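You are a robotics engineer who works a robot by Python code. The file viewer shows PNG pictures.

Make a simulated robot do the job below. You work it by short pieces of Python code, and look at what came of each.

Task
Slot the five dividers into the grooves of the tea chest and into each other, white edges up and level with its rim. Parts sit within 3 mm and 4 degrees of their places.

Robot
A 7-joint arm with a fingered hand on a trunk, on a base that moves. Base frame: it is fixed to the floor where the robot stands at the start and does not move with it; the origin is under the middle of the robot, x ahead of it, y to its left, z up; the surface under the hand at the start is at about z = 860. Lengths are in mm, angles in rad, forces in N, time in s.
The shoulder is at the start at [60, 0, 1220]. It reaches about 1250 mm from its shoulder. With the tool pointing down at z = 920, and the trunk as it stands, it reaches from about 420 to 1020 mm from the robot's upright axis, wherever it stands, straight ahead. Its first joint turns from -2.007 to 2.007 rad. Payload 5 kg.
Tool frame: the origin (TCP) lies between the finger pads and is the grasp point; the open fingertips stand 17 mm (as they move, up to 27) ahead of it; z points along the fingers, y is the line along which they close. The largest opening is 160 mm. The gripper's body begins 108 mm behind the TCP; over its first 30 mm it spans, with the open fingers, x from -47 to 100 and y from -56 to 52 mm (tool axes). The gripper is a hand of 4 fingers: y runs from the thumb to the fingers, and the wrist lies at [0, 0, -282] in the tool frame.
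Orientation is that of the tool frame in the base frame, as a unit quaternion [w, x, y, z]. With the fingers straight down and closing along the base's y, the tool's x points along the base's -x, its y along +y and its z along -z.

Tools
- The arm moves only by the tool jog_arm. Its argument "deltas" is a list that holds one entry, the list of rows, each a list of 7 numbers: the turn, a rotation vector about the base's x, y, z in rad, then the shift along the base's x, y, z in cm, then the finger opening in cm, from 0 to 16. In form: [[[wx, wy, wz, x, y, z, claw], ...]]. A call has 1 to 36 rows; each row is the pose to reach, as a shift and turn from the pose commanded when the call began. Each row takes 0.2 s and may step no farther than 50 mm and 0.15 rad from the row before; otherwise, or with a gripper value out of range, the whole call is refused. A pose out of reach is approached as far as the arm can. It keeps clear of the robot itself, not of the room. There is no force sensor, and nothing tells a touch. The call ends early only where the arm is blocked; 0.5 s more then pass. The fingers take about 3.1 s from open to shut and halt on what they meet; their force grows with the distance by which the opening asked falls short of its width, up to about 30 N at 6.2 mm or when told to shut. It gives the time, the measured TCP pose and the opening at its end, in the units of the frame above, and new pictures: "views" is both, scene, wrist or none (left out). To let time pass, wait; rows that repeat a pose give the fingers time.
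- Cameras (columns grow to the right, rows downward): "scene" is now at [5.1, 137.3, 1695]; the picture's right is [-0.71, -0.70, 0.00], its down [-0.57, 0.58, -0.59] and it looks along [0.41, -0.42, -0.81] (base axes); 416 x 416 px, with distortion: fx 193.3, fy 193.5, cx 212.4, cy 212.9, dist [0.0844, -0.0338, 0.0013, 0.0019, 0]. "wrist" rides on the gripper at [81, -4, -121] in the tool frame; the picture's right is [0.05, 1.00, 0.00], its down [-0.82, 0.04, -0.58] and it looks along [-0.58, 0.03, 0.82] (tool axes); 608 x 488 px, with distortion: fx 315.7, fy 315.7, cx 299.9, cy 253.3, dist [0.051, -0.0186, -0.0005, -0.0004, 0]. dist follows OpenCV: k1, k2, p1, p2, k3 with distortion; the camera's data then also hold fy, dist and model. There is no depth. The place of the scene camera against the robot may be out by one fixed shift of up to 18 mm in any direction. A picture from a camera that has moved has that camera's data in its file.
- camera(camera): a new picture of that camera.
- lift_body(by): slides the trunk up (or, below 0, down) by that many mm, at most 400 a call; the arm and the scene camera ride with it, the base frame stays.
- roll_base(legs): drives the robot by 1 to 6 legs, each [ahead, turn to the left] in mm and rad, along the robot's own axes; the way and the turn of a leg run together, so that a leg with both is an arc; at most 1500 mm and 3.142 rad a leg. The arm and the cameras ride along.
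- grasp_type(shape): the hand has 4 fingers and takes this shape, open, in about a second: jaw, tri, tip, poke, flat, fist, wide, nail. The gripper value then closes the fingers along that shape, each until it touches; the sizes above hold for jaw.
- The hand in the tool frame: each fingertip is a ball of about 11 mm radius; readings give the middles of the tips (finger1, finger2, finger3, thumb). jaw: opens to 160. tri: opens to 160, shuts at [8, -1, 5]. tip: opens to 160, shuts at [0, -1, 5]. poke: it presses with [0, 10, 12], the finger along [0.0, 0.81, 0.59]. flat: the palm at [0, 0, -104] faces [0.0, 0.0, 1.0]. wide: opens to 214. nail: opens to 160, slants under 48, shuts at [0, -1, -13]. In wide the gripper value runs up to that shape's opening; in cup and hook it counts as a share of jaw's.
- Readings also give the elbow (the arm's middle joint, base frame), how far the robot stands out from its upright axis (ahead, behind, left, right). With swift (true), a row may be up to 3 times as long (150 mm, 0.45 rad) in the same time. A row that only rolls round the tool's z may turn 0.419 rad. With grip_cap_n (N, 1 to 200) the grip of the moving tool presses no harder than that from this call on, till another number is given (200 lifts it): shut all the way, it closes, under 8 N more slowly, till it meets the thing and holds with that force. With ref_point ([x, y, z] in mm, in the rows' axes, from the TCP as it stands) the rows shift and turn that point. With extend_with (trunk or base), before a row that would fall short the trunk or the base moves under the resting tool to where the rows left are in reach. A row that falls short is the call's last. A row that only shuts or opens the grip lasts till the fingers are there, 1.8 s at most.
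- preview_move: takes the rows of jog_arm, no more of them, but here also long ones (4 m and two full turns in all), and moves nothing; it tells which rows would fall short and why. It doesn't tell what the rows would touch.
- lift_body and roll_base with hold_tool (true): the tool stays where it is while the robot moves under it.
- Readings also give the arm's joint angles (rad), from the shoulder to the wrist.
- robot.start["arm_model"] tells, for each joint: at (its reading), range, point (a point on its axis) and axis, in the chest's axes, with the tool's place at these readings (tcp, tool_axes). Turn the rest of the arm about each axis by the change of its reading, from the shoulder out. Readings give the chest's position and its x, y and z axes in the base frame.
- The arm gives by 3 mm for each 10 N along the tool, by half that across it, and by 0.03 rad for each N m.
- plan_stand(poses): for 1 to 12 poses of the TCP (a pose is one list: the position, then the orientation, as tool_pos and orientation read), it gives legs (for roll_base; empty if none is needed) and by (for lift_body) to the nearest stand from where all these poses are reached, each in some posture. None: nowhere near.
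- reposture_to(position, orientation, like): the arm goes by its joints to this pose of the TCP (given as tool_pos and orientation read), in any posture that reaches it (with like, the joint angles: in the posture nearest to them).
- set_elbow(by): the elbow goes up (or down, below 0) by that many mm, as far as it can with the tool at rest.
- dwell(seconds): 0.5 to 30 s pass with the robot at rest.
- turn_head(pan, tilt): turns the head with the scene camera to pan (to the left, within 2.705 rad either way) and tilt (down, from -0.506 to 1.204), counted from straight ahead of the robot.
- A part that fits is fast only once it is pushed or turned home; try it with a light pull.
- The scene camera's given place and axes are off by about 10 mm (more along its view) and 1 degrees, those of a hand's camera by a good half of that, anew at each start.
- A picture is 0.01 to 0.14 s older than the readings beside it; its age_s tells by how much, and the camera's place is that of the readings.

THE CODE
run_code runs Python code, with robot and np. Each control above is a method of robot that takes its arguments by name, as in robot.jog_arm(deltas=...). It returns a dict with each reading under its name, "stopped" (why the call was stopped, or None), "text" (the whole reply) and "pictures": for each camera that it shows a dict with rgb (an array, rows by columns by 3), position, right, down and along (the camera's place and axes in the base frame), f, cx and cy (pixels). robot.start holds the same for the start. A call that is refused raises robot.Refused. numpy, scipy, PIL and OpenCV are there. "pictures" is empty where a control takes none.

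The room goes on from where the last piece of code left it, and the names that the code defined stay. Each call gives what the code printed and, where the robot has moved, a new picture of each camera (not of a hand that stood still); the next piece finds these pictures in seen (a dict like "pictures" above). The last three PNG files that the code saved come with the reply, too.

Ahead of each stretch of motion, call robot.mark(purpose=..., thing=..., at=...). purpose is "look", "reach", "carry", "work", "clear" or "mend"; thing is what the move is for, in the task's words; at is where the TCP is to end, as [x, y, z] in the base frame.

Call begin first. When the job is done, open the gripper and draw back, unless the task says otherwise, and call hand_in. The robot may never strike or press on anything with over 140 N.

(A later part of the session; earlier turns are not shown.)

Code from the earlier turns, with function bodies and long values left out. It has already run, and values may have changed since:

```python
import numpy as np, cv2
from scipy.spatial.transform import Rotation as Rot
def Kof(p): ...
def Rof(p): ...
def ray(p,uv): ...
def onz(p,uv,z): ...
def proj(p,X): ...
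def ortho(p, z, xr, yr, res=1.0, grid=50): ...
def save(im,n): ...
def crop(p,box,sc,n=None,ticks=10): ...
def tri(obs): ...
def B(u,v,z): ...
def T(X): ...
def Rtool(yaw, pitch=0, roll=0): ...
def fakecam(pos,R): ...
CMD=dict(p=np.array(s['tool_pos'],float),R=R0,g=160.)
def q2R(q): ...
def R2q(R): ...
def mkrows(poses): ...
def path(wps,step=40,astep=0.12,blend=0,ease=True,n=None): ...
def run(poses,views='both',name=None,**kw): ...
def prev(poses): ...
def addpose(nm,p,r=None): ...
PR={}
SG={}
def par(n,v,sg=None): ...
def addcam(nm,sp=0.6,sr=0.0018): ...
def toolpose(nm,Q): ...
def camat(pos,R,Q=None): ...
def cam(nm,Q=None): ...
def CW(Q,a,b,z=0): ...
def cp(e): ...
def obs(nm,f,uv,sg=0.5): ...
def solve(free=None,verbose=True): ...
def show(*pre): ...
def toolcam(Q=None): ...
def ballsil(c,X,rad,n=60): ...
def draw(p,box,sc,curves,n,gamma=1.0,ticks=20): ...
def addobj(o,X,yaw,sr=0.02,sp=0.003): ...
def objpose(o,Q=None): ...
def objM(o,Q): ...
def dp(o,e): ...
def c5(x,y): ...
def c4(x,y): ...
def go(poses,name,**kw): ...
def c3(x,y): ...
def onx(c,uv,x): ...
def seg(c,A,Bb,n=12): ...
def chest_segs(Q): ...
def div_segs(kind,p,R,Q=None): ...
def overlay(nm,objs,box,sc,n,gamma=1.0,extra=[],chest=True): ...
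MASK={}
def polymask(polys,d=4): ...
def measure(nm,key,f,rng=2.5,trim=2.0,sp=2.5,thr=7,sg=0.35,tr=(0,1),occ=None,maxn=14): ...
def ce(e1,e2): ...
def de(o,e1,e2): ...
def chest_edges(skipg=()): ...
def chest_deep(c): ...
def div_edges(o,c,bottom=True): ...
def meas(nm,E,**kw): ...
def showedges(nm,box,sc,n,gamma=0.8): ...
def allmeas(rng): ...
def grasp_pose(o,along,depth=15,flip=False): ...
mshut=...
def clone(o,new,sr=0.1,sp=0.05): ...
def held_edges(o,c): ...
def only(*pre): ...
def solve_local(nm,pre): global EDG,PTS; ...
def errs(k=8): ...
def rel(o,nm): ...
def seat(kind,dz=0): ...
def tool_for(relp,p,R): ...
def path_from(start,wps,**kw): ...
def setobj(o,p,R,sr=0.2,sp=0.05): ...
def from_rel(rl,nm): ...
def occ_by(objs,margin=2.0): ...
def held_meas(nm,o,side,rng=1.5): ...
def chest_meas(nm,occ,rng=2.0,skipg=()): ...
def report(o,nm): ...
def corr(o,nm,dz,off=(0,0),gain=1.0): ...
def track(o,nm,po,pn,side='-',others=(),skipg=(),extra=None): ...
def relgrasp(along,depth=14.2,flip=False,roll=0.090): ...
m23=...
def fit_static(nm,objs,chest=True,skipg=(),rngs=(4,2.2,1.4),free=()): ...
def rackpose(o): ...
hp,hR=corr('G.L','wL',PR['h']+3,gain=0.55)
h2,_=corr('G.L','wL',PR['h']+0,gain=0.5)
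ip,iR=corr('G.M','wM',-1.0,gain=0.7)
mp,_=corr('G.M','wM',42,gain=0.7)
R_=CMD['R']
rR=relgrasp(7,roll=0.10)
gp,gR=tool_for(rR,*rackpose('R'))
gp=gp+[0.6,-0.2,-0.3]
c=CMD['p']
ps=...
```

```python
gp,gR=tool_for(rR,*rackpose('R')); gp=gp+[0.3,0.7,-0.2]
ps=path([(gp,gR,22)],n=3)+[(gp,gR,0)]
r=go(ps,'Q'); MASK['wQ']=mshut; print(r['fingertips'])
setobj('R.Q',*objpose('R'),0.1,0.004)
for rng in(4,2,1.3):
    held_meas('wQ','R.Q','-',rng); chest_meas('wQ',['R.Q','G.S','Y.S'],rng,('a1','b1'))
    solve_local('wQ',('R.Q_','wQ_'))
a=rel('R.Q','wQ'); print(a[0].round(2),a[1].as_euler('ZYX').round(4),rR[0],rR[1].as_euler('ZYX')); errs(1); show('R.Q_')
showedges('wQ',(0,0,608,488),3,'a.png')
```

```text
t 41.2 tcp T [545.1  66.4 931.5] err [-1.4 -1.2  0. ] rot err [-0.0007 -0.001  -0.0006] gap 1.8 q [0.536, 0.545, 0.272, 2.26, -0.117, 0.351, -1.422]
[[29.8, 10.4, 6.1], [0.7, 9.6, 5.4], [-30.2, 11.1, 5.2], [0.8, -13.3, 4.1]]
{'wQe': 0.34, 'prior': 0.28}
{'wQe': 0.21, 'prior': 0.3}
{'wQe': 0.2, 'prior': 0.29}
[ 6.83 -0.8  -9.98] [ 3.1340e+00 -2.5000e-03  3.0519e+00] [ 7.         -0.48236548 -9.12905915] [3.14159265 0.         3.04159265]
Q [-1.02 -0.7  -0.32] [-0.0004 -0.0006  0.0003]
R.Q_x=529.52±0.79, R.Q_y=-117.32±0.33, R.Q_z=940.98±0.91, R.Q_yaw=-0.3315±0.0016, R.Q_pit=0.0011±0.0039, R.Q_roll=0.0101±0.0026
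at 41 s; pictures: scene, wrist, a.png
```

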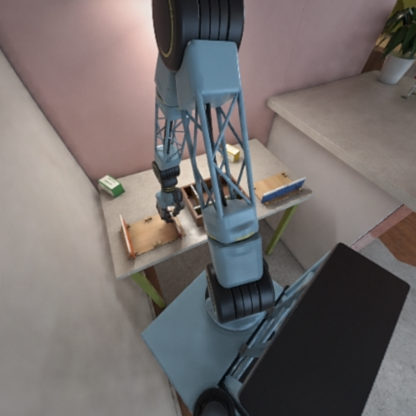

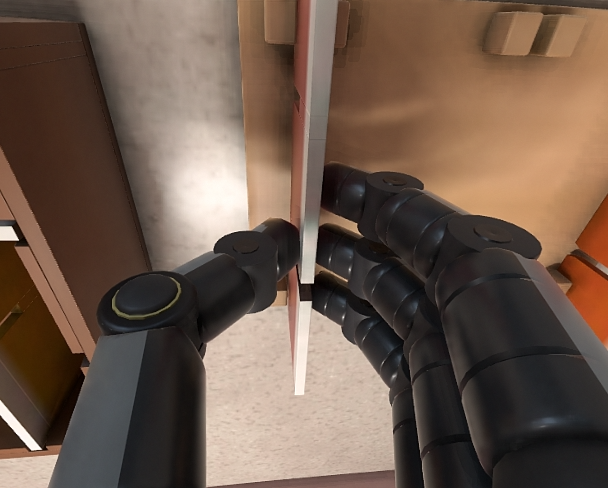

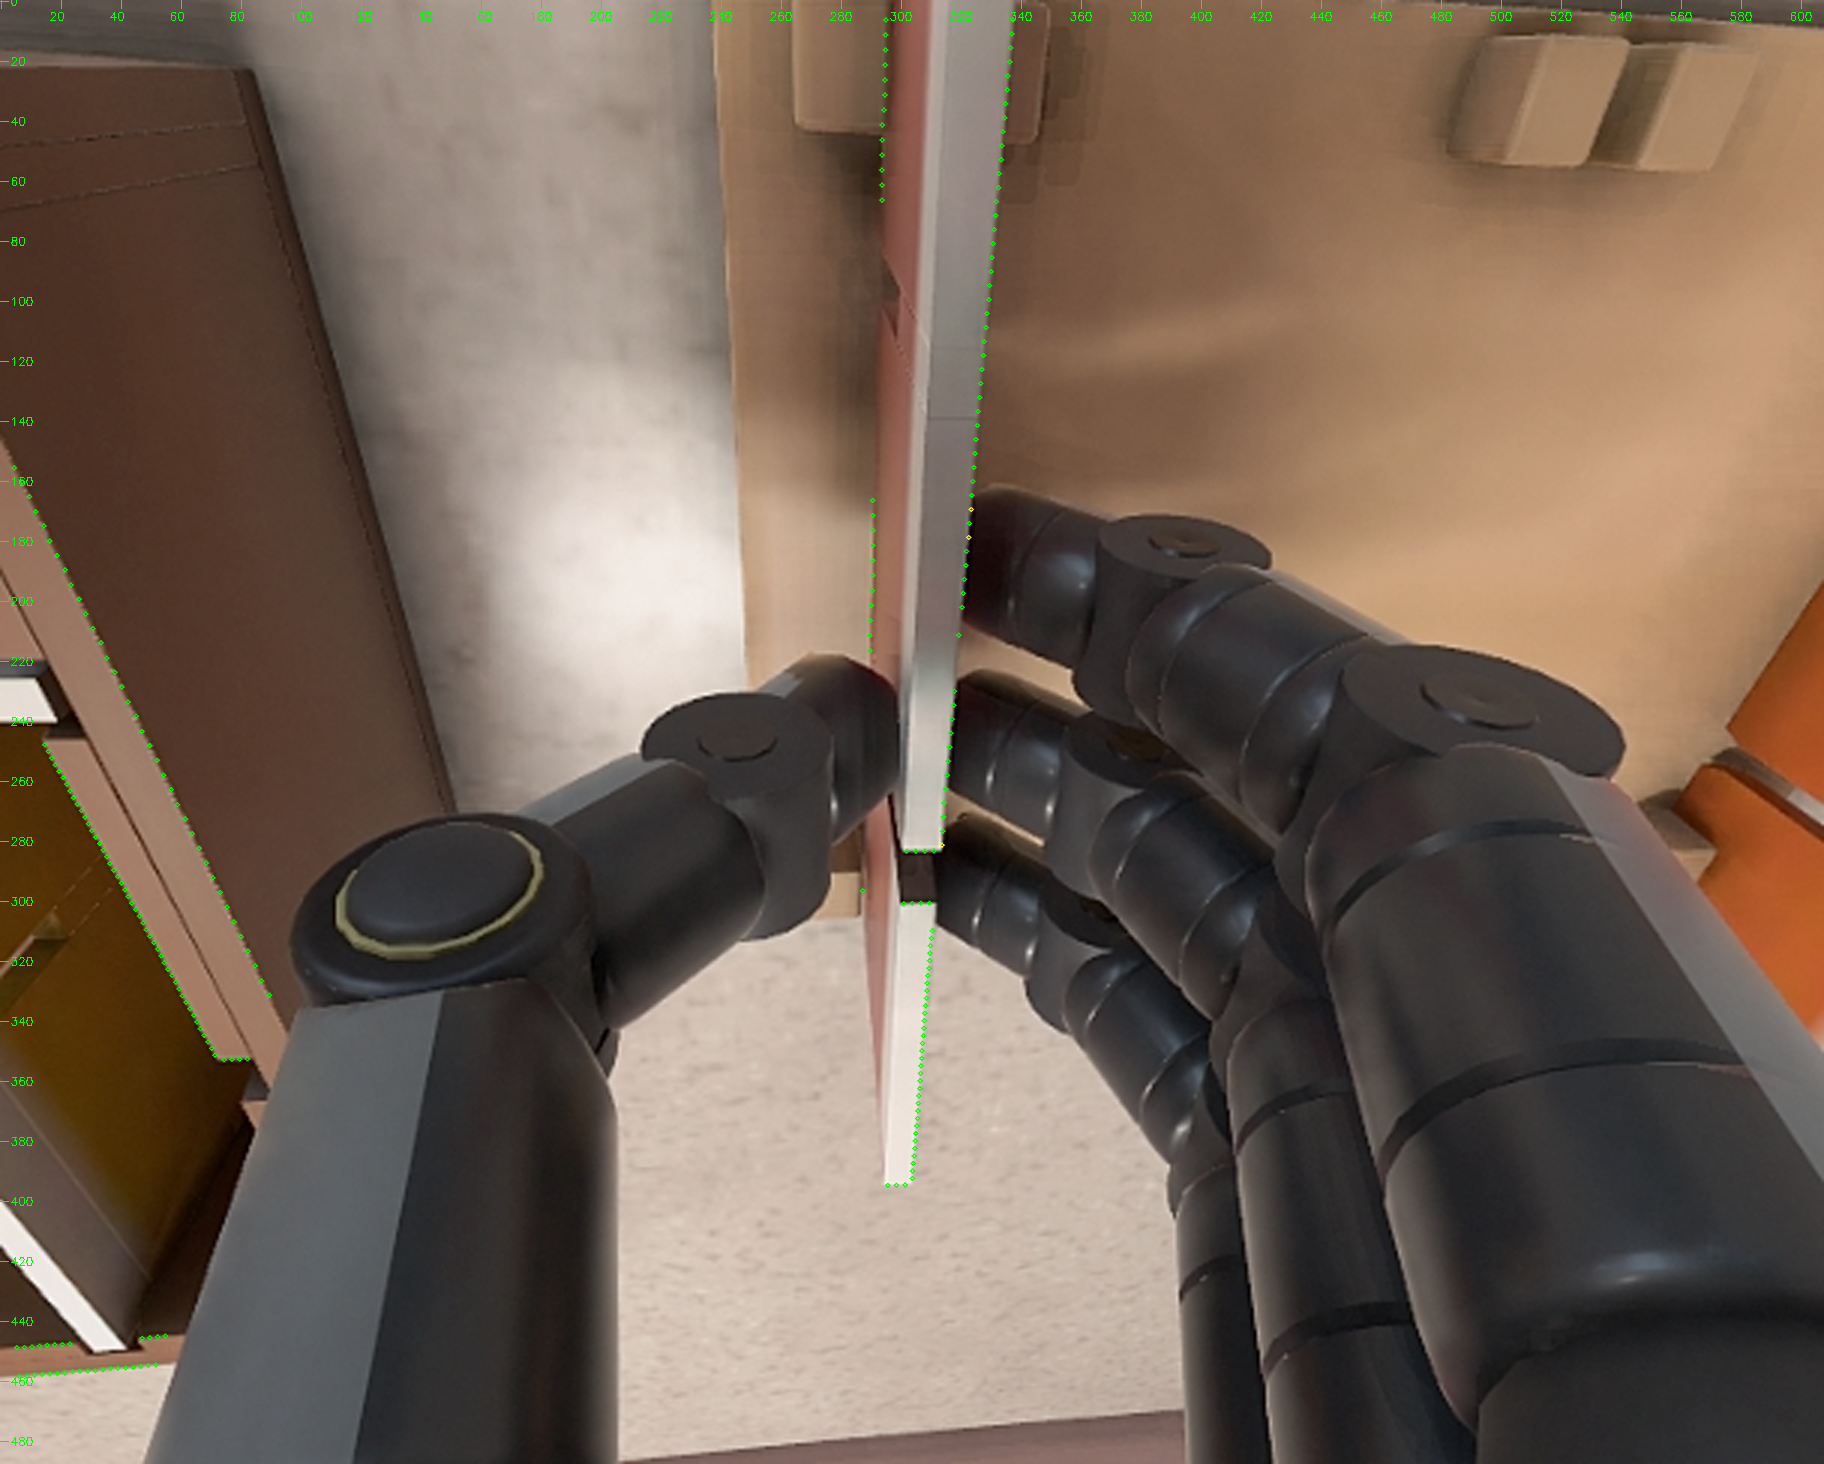

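```python
CMD['p']=CMD['p']+np.array([-0.7,-0.6,0.])
def carry(o,nm,name,hover=6,top=1030,bias=(0.3,0,0)):
    rl=rel(o,nm); kind=o.split('.')[0]
    hp,hR=tool_for(rl,*seat(kind,PR['h']+hover)); hp=hp+bias
    c=CMD['p']; R_=CMD['R']
    ps=path([(c+[0,0,30],R_,0)],step=16,ease=False)
    ps=ps+path_from(ps[-1],[(np.r_[c[:2],top+5],R_,0),(np.r_[hp[:2],top],hR,0),(hp,hR,0)],step=38,blend=0.7)
    print([T(p[0]).round().tolist() for p in ps])
    r=go(ps,name); MASK['w'+name]=mshut
fp,_=tool_for(rel('R.Q','wQ'),*seat('R',0))
robot.mark(purpose='carry',thing='red divider',at=fp.round().tolist())
carry('R.Q','wQ','R')
def track(o,nm,po,pn,side='-',others=(),skipg=(),extra=None):
    setobj(o,*from_rel(rel(po,pn),nm),0.1,0.004)
    for rng in(4,2,1.3):
        held_meas(nm,o,side,rng); chest_meas(nm,[o]+list(others),rng,skipg)
        for k in others:
            if '.' in k: continue
            occ=occ_by([o]+[x for x in others if x!=k]); meas(nm,div_edges(k,cam(nm)),rng=rng,occ=occ)
        solve_local(nm,(o+'_',nm+'_'))
    report(o,nm); a=rel(o,nm); print('rel',a[0].round(2),a[1].as_euler('ZYX').round(4)); errs(1)
track('R.R','wR','R.Q','wQ',side='-',others=['Y.S','G.S'],skipg=('b1','a1'))
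showedges('wR',(0,0,608,488),3,'a.png')
```

```text
[[546.0, 67.0, 947.0], [546.0, 67.0, 961.0], [546.0, 67.0, 979.0], [546.0, 67.0, 1015.0], [548.0, 49.0, 1034.0], [553.0, 12.0, 1034.0], [557.0, -23.0, 1034.0], [562.0, -60.0, 1033.0], [567.0, -97.0, 1032.0], [571.0, -134.0, 1032.0], [576.0, -171.0, 1031.0], [581.0, -208.0, 1030.0], [585.0, -237.0, 1023.0], [585.0, -238.0, 1011.0]]
t 44.5 tcp T [ 583.4 -237.3 1010.3] err [-1.1  1.1 -0.6] rot err [0.0007 0.0035 0.0022] gap 2.4 q [1.047, 0.534, 0.269, 1.97, -0.084, 0.696, -1.963]
{'wRe': 0.21, 'prior': 0.9}
{'wRe': 0.21, 'prior': 0.89}
{'wRe': 0.21, 'prior': 0.89}
top mid [ 1.5   1.35 79.66]; bot -end [ 1.02 -0.04  5.73]; bot +end [1.01 0.58 4.32]; ypr [ 0.0029  0.0066 -0.0145]
rel [ 5.83  0.16 -9.73] [ 3.1331 -0.0062  3.0345]
R [ 0.27  0.23 -0.84] [0.0037 0.0018 0.0017]
at 45 s; pictures: scene, wrist, a.png
```

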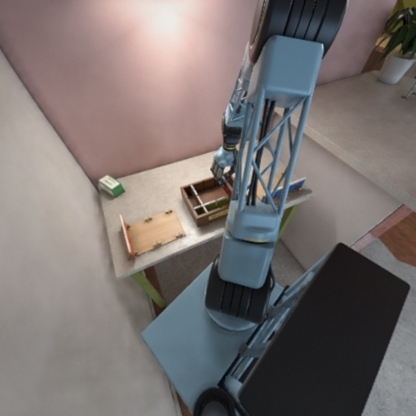

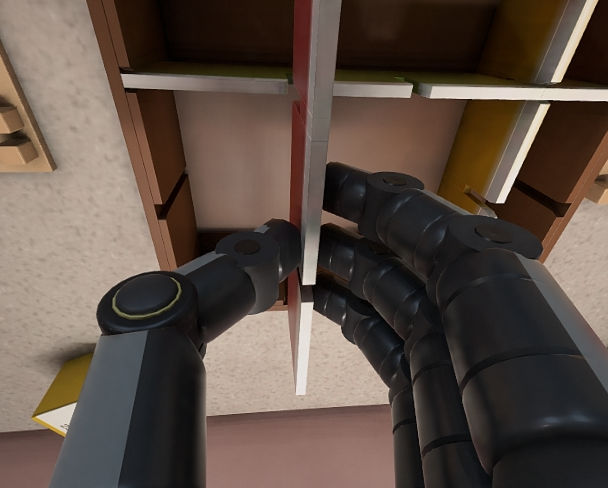

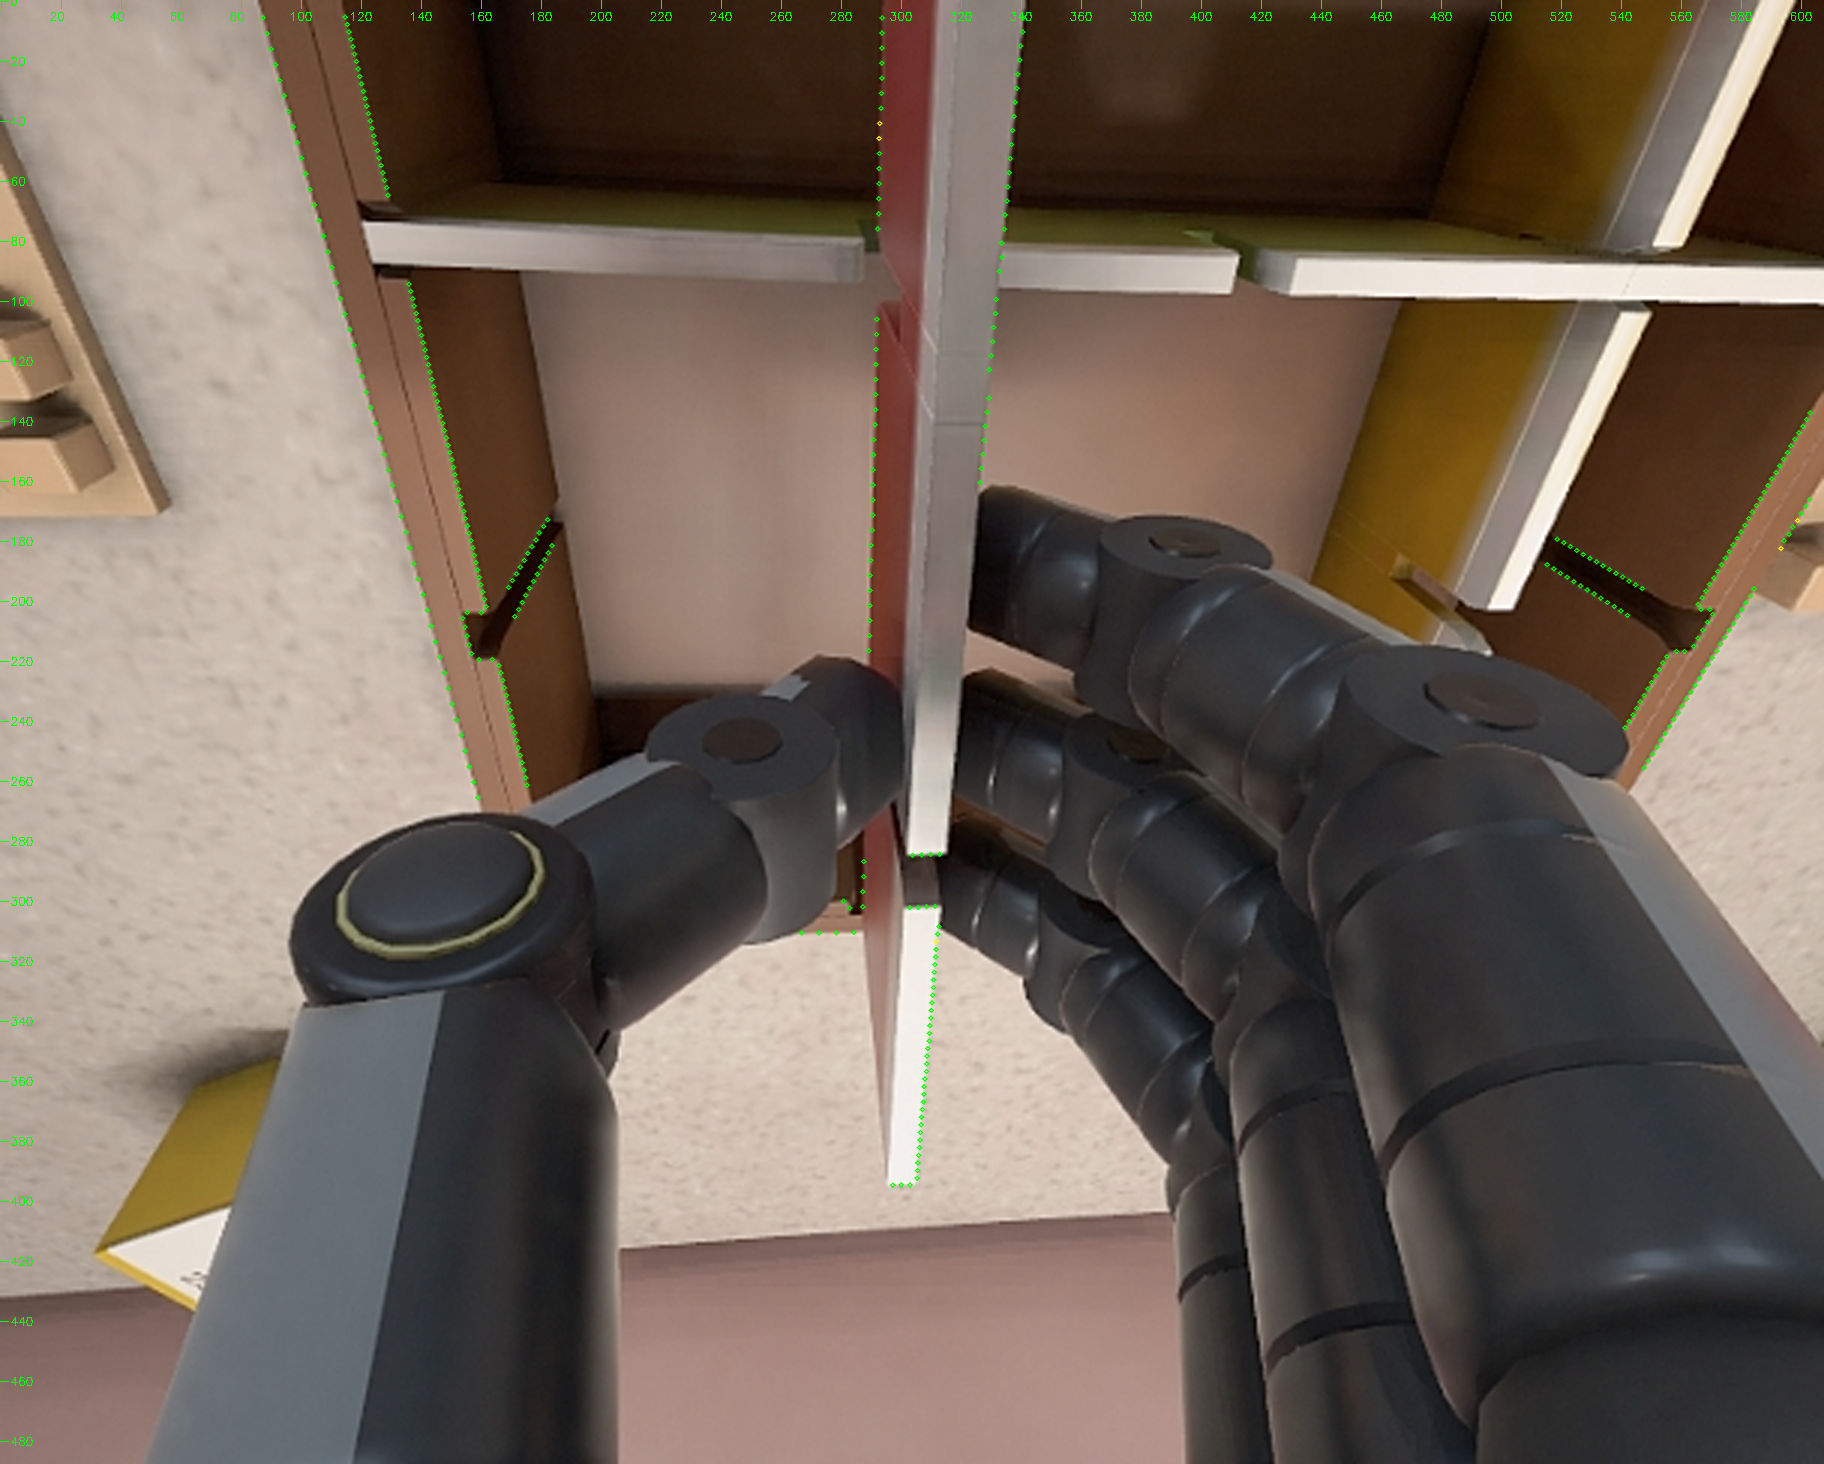

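```python
def enter(o,nm,name,off=(0,0)):
    hp,hR=corr(o,nm,PR['h']+3,off,gain=0.55)
    h2,_=corr(o,nm,PR['h']+0,off,gain=0.5)
    ip,iR=corr(o,nm,PR['h']-24,off,gain=0.45)
    ps=[(hp,hR,0),(h2,hR,0)]+path_from((h2,hR,0),[(ip,iR,0)],n=4,ease=False)
    r=go(ps,name); MASK['w'+name]=mshut
enter('R.R','wR','S')
track('R.S1','wS','R.R','wR',side='-',others=['Y.S','G.S'],skipg=('b1','a1'))
showedges('wS',(0,0,608,488),2,'a.png')
```

```text
t 46.1 tcp T [ 582.9 -239.1  981.8] err [-0.6  0.1  0.3] rot err [ 0.0009 -0.0009  0.0018] gap 2.4 q [1.061, 0.581, 0.271, 1.979, -0.079, 0.641, -1.979]
{'wSe': 0.21, 'prior': 0.7}
{'wSe': 0.21, 'prior': 0.7}
{'wSe': 0.21, 'prior': 0.7}
top mid [-0.63 -0.24 50.59]; bot -end [ -0.64   0.14 -24.04]; bot +end [-6.400e-01 -1.000e-02 -2.407e+01]; ypr [-0.0007  0.0002  0.0041]
rel [  6.4    0.11 -10.44] [ 3.1328 -0.0093  3.0355]
S [ 0.07  0.02 -1.11] [ 0.0037 -0.003  -0.0006]
at 46 s; pictures: scene, wrist, a.png
```

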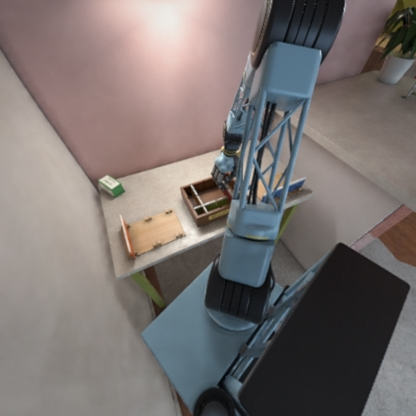

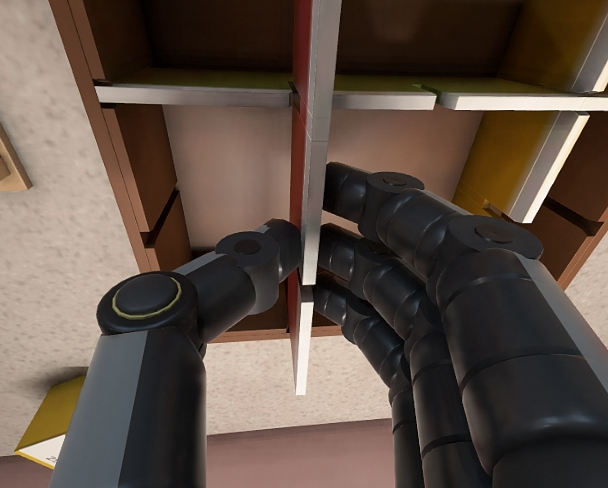

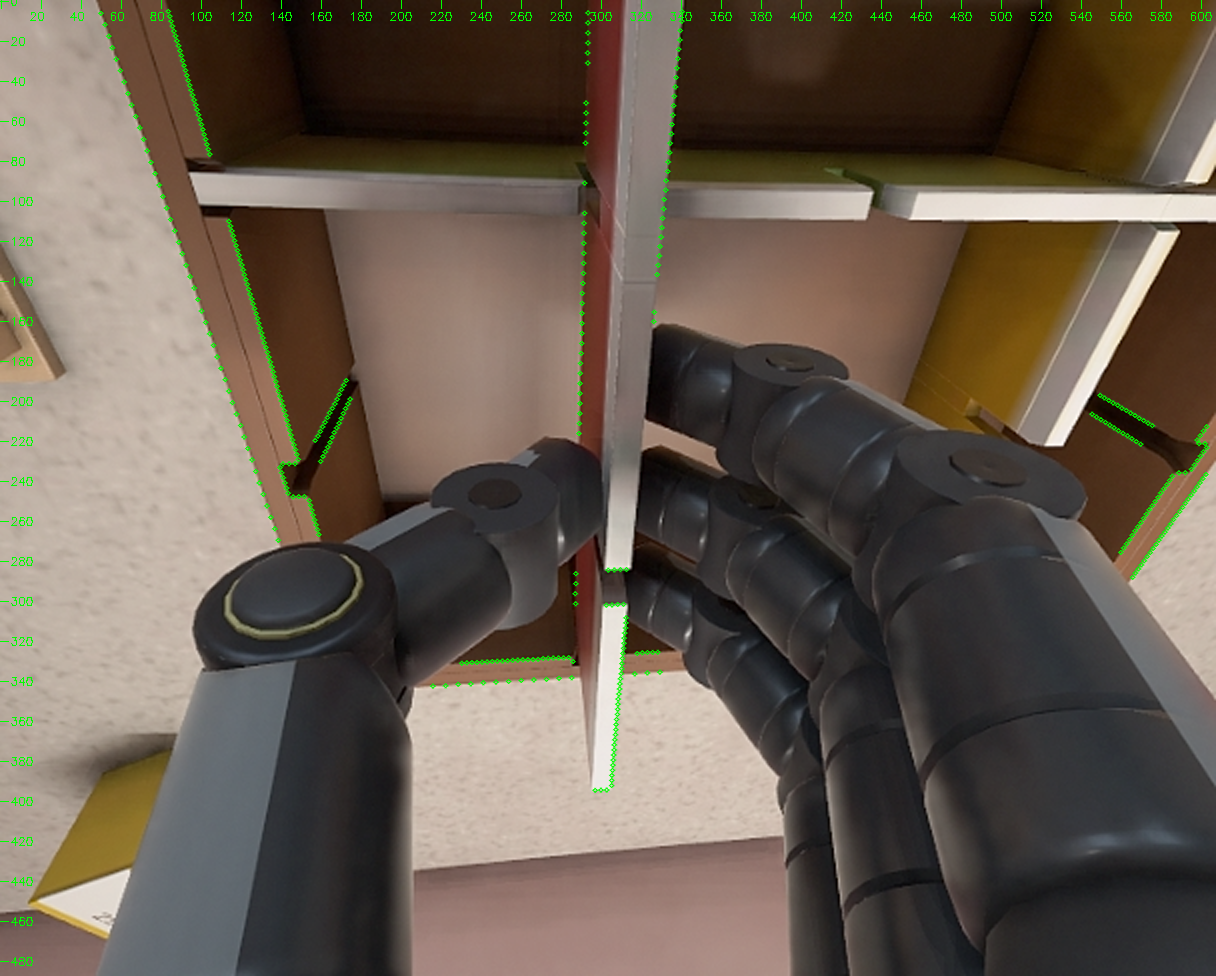

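```python
ip,iR=corr('R.S1','wS',-1.0,off=(-0.2,0),gain=0.5)
iR=Rot.from_rotvec(0.5*(iR*CMD['R'].inv()).as_rotvec())*CMD['R']
r=go(path([(ip,iR,0)],n=6),'T'); MASK['wT']=mshut
track('R.T','wT','R.R','wR',side='-',others=['Y.S','G.S'],skipg=('b1','a1'))
showedges('wT',(0,0,608,488),2,'a.png')
```

```text
t 47.7 tcp T [ 583.8 -238.9  930.1] err [-0.2 -0.2  0.8] rot err [ 0.0016 -0.0027  0.0015] gap 2.3 q [1.044, 0.665, 0.251, 1.981, -0.101, 0.557, -1.965]
{'wTe': 0.35, 'prior': 0.77}
{'wTe': 0.2, 'prior': 0.7}
{'wTe': 0.19, 'prior': 0.7}
top mid [ 0.8   0.25 -0.11]; bot -end [ 8.900e-01 -1.000e-02 -7.489e+01]; bot +end [  0.89   0.44 -74.62]; ypr [ 0.0021 -0.0012 -0.0004]
rel [  6.27   0.25 -10.34] [ 3.1309 -0.0095  3.0318]
T [ 0.91 -0.17  0.42] [ 0.0035 -0.0038  0.0001]
at 48 s; pictures: scene, wrist, a.png
```

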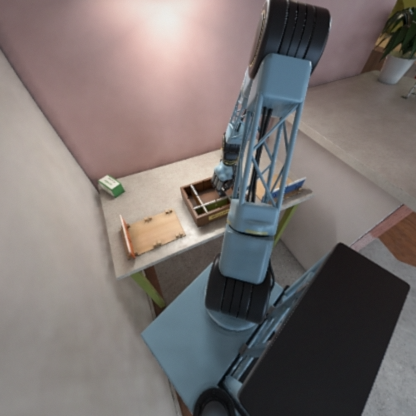

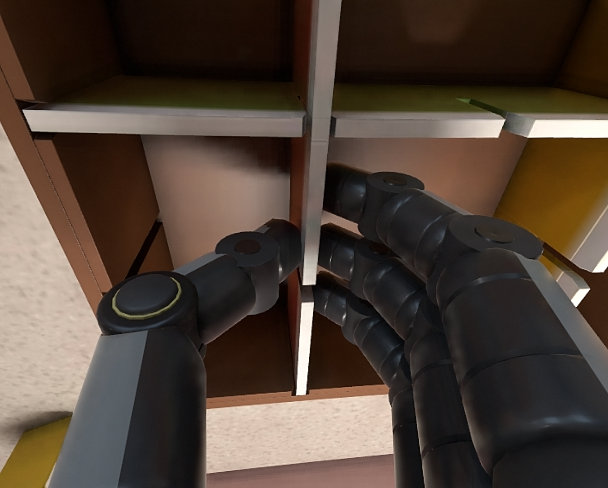

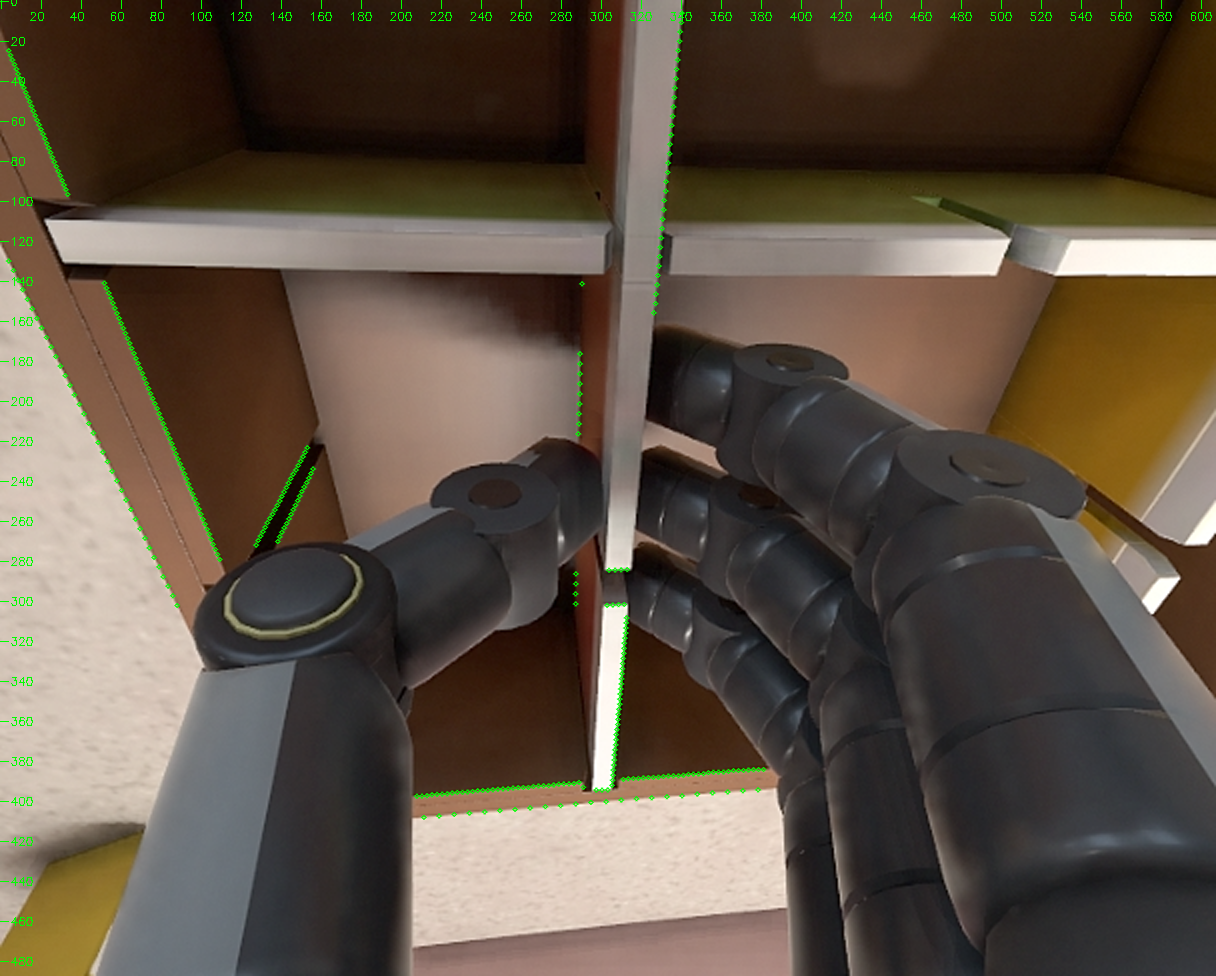

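```python
c=CMD['p']; R_=CMD['R']
robot.mark(purpose='clear',thing='red divider',at=(c+[0,0,45]).round().tolist())
r=go([(c,R_,20),(c+[0,0,14],R_,20),(c+[0,0,42],R_,24)],'U'); MASK['wU']=m23
rB=relgrasp(0,roll=0.10); gp,gR=tool_for(rB,*rackpose('Bl')); gp=gp+[0,0,-0.3]
robot.mark(purpose='reach',thing='blue divider',at=gp.round().tolist())
c=CMD['p']
ps=path([(c+B(-10,-35,28),Rot.from_euler('z',-0.2)*R_,30),(gp+[0,0,64],gR,40),(gp+[0,0,32],gR,36)],step=40,astep=0.135,blend=0.7)
print([T(p[0]).round().tolist() for p in ps])
r=go(ps,'V'); MASK['wV']=MASK['wP']
setobj('R.S',*seat('R',-0.5),0.005,0.002)
fit_static('wU',['R.S','G.S','Y.S'],free=['R.S','G.S','Y.S'],skipg=('b1','a1','b3'))
for o in('R.S','G.S','Y.S'): report(o,'wU')
fit_static('wV',['Bl'],chest=False); errs(2)
showedges('wU',(0,0,608,488),2,'a.png');showedges('wV',(0,0,608,488),2,'b.png')
```

```text
t 49.8 tcp T [ 584.7 -237.9  971.6] err [1.  0.5 0.3] rot err [ 0.0016 -0.0027  0.0015] gap 24.5 q [1.042, 0.595, 0.25, 1.983, -0.065, 0.621, -1.991]
[[581.0, -249.0, 980.0], [574.0, -273.0, 995.0], [563.0, -299.0, 999.0], [552.0, -326.0, 999.0], [541.0, -352.0, 998.0], [529.0, -379.0, 998.0], [518.0, -406.0, 997.0], [506.0, -433.0, 997.0], [495.0, -460.0, 997.0], [484.0, -487.0, 996.0], [472.0, -514.0, 996.0], [461.0, -541.0, 995.0], [455.0, -555.0, 976.0], [455.0, -555.0, 963.0]]
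t 53.1 tcp T [ 456.3 -554.5  964. ] err [ 1.3 -0.2  0.6] rot err [-0.0041 -0.0025  0.0009] gap 36.2 q [1.241, 0.71, -0.129, 1.745, 0.281, 0.653, -1.23]
{'wUe': 0.2, 'prior': 0.62}
{'wUe': 0.26, 'prior': 0.62}
{'wUe': 0.25, 'prior': 0.63}
top mid [ 0.95  0.34 -0.26]; bot -end [  0.94   0.2  -74.89]; bot +end [  0.94   0.48 -74.93]; ypr [ 0.0013  0.0002 -0.0001]
top mid [-0.51 -0.12  0.48]; bot -end [ -0.28  -0.09 -74.61]; bot +end [ -0.28   0.17 -73.72]; ypr [ 0.0009 -0.0031  0.0022]
top mid [ 1.69 -5.39  4.66]; bot -end [  1.69  -5.22 -69.98]; bot +end [  1.69  -5.55 -69.98]; ypr [-0.0015 -0.      0.    ]
{'wVe': 0.21, 'prior': 1.21}
{'wVe': 0.19, 'prior': 1.22}
{'wVe': 0.2, 'prior': 1.2}
U [0.23 0.8  0.36] [ 0.0024 -0.004  -0.0002]
V [ 1.6  -1.23  0.51] [-0.002   0.0002 -0.0019]
at 53 s; pictures: scene, wrist, a.png, b.png
```

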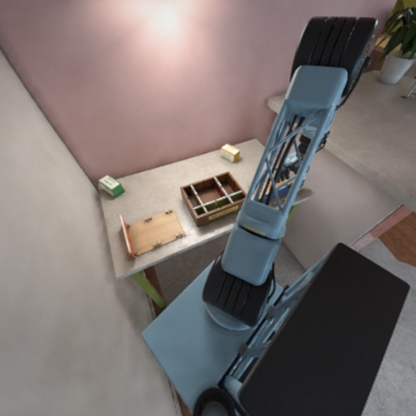

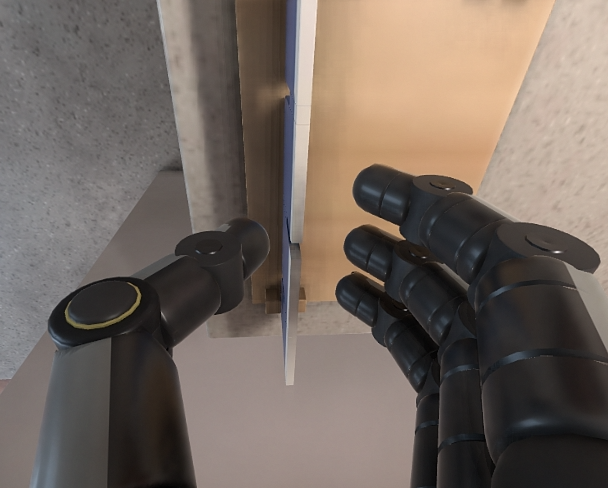

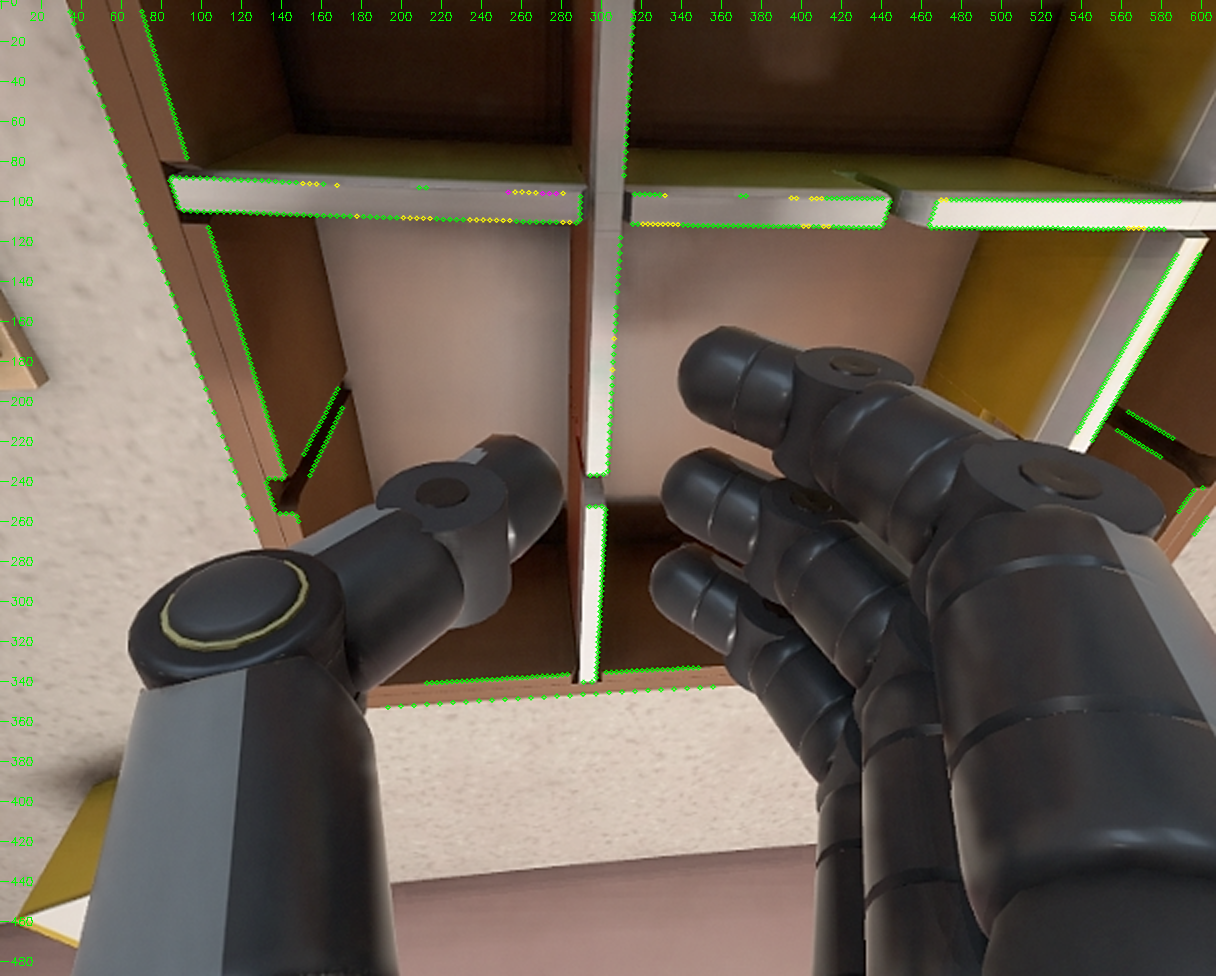

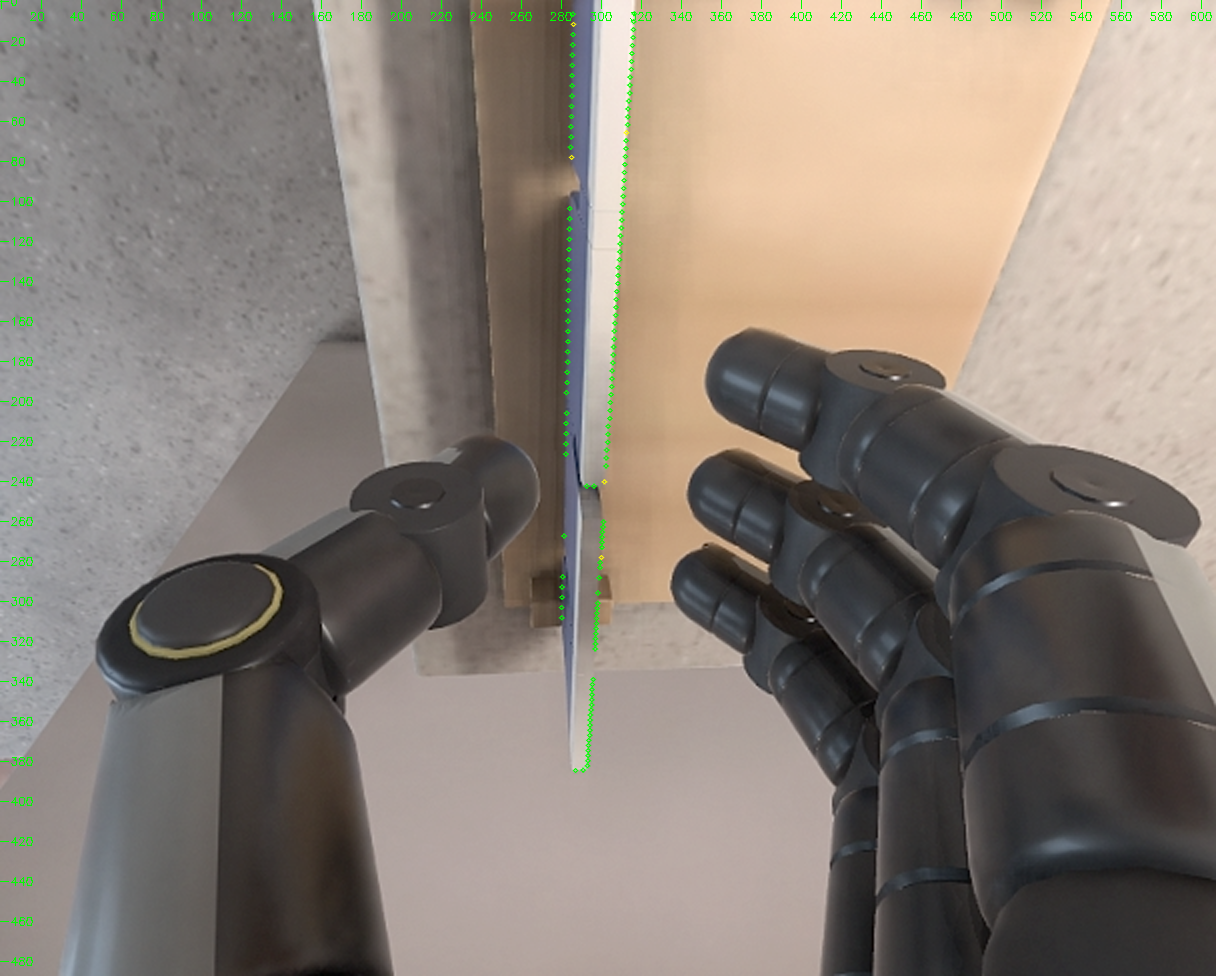

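```python
setobj('Y.S',*seat('Y',-0.5),0.005,0.002)
gp,gR=tool_for(rB,*rackpose('Bl')); gp=gp+[-1.1,0.8,-0.4]
r=go(path([(gp,gR,22)],n=3)+[(gp,gR,0)],'W'); MASK['wW']=mshut; print(r['fingertips'])
setobj('Bl.W',*objpose('Bl'),0.1,0.003)
for k in 'xy': SG['Bl.W_'+k]=(PR['Bl.W_'+k],0.7)
SG['Bl.W_z']=(940.8,0.4)
for rng in(4,2,1.3):
    held_meas('wW','Bl.W','-',rng)
    solve_local('wW',('Bl.W_','wW_'))
a=rel('Bl.W','wW'); print(a[0].round(2),a[1].as_euler('ZYX').round(4),rB[0],rB[1].as_euler('ZYX')); errs(1); show('Bl.W_')
showedges('wW',(0,0,608,488),2,'a.png')
def carry_turn(o,nm,sgn,hover=6,top=1032,bias=(0,0,0)):
    rl=rel(o,nm); kind=o.split('.')[0]
    hp,hR=tool_for(rl,*seat(kind,PR['h']+hover)); hp=hp+bias
    c=CMD['p']; R_=CMD['R']
    ps=path([(c+[0,0,30],R_,0)],step=16,ease=False)+[(c+[0,0,62],R_,0),(c+[0,0,90],Rot.from_euler('z',sgn*0.04)*R_,0)]
    R1=ps[-1][1]; p1=ps[-1][0]
    # the turn about the vertical, with the small rest spread over it
    d=(hR*R1.inv()); ang=np.arctan2(d.as_matrix()[1,0],d.as_matrix()[0,0])
    if ang*sgn<0: ang+=sgn*2*np.pi
    rest=(hR*(Rot.from_euler('z',ang)*R1).inv()).as_rotvec()
    n=int(np.ceil(abs(ang)/0.143+1.0)); wg_=np.ones(n); wg_[0]=0.6; wg_[-1]=0.4; ts=np.cumsum(wg_)/wg_.sum()
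    for i,t in enumerate(ts):
        e=t*t*(3-2*t)*0.5+0.5*t; p=p1+(hp-p1)*e
        p[2]=top if i<n-3 else top+(hp[2]+4-top)*(i-n+4)/3
        ps.append((p,Rot.from_rotvec(rest*t)*Rot.from_euler('z',ang*t)*R1,0))
    ps.append((hp,hR,0)); return ps
psB=carry_turn('Bl.W','wW',-1); prev(psB); print([T(p[0]).round().tolist() for p in psB])
```

```text
t 55.6 tcp T [ 454.9 -554.2  933.2] err [ 1.2 -0.2  1.9] rot err [-0.0041 -0.0025  0.0009] gap 1.3 q [1.253, 0.754, -0.113, 1.751, 0.29, 0.604, -1.244]
[[30.1, 9.8, 6.0], [-0.4, 10.4, 6.4], [-29.6, 10.2, 6.3], [0.3, -12.8, 4.1]]
{'wWe': 0.3, 'prior': 0.24}
{'wWe': 0.28, 'prior': 0.25}
{'wWe': 0.28, 'prior': 0.25}
[ 0.03 -0.58 -8.75] [ 3.1414e+00 -1.9000e-03  3.0451e+00] [ 1.73610157e-16 -4.82365484e-01 -9.12905915e+00] [3.14159265 0.         3.04159265]
W [ 0.95 -0.69  1.  ] [-0.0038 -0.0029  0.0002]
Bl.W_x=243.39±0.46, Bl.W_y=-673.74±0.53, Bl.W_z=940.91±0.37, Bl.W_yaw=-1.8955±0.002, Bl.W_pit=-0.0008±0.0023, Bl.W_roll=0.0075±0.0024
28 every row is in reach
fingertips at the last pose, as now bent (base frame): [[484.0, -397.0, 1008.0], [494.0, -369.0, 1008.0], [504.0, -341.0, 1008.0], [516.0, -377.0, 1007.0]]
[[454.0, -554.0, 946.0], [454.0, -554.0, 961.0], [454.0, -554.0, 993.0], [454.0, -554.0, 1021.0], [456.0, -549.0, 1032.0], [460.0, -538.0, 1032.0], [465.0, -525.0, 1032.0], [471.0, -511.0, 1032.0], [477.0, -495.0, 1032.0], [484.0, -477.0, 1032.0], [491.0, -459.0, 1032.0], [499.0, -440.0, 1032.0], [507.0, -419.0, 1032.0], [515.0, -399.0, 1032.0], [523.0, -378.0, 1032.0], [531.0, -357.0, 1032.0], [539.0, -336.0, 1032.0], [547.0, -316.0, 1032.0], [555.0, -296.0, 1032.0], [563.0, -276.0, 1032.0], [570.0, -258.0, 1032.0], [577.0, -241.0, 1032.0], [583.0, -225.0, 1032.0], [589.0, -211.0, 1032.0], [593.0, -199.0, 1027.0], [597.0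, -188.0, 1021.0], [599.0, -185.0, 1016.0], [599.0, -185.0, 1012.0]]
at 56 s; pictures: scene, wrist, a.png
```

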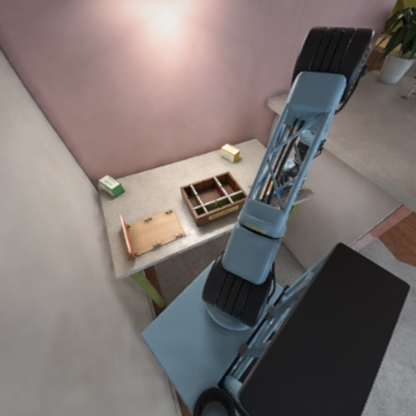

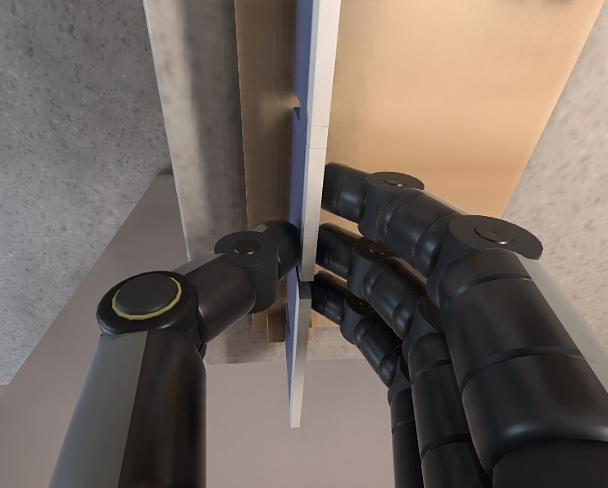

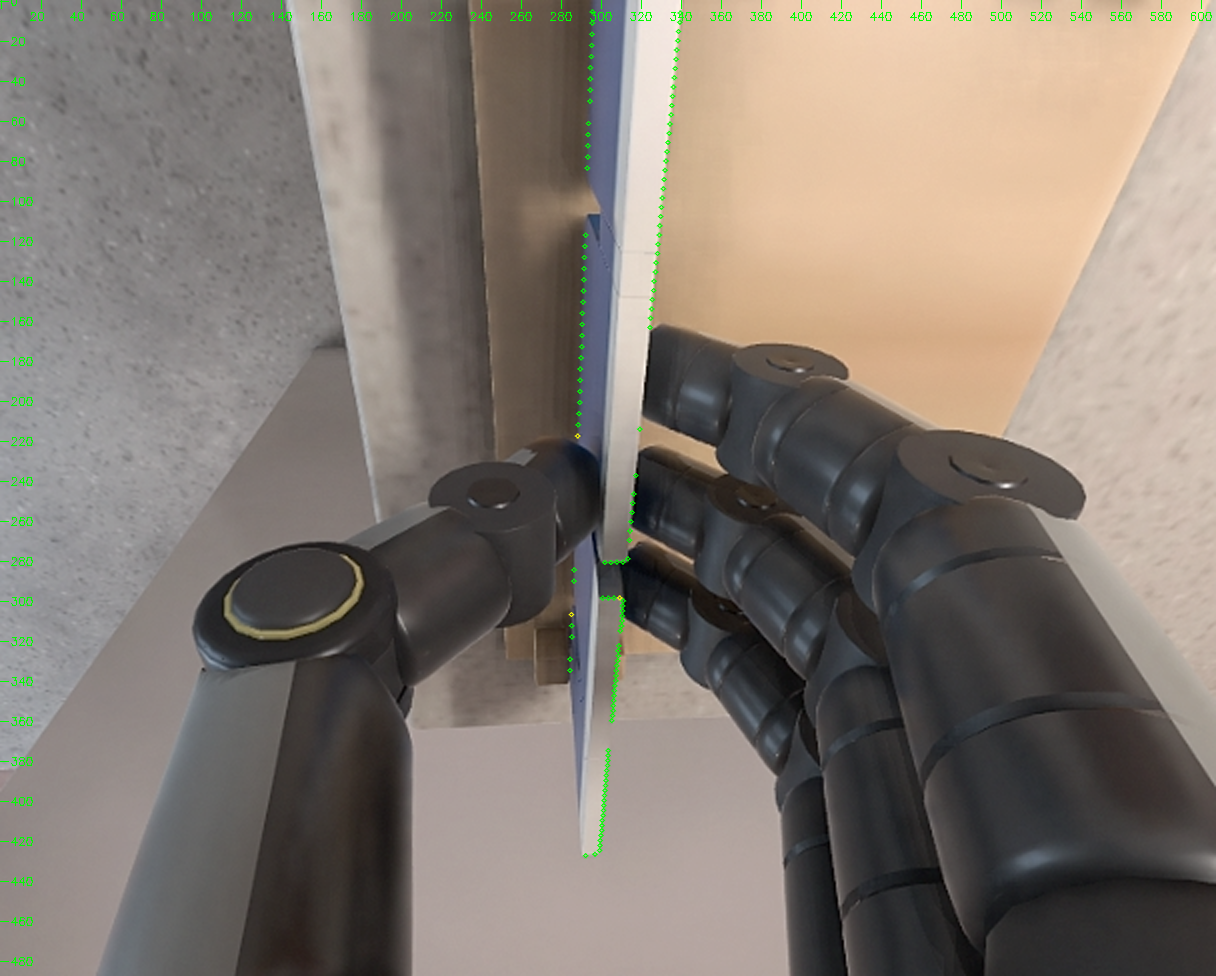

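```python
fp,_=tool_for(rel('Bl.W','wW'),*seat('Bl',0))
robot.mark(purpose='carry',thing='blue divider',at=fp.round().tolist())
r=go(psB,'X'); MASK['wX']=mshut
track('Bl.X','wX','Bl.W','wW',side='-',others=['Y.S','G.S','R.S'],skipg=('b1','a1','b3'))
showedges('wX',(0,0,608,488),3,'a.png')
```

```text
t 61.6 tcp T [ 598.8 -184.2 1010.9] err [ 0.1  0.6 -1.2] rot err [-0.0012  0.0017  0.0031] gap 1.1 q [-0.077, 0.806, -1.026, 1.953, 0.784, 0.969, 2.135]
{'wXe': 1.11, 'prior': 0.97}
{'wXe': 0.17, 'prior': 0.91}
{'wXe': 0.17, 'prior': 0.91}
top mid [-0.94  0.88 79.62]; bot -end [-1.14  0.33  5.37]; bot +end [-1.14  0.54  4.59]; ypr [ 0.0007  0.0027 -0.006 ]
rel [ 0.21 -0.33 -9.19] [-3.1413e+00 -2.4000e-03  3.0368e+00]
X [-0.92 -0.5  -1.48] [-0.0012  0.0029  0.0011]
at 62 s; pictures: scene, wrist, a.png
```

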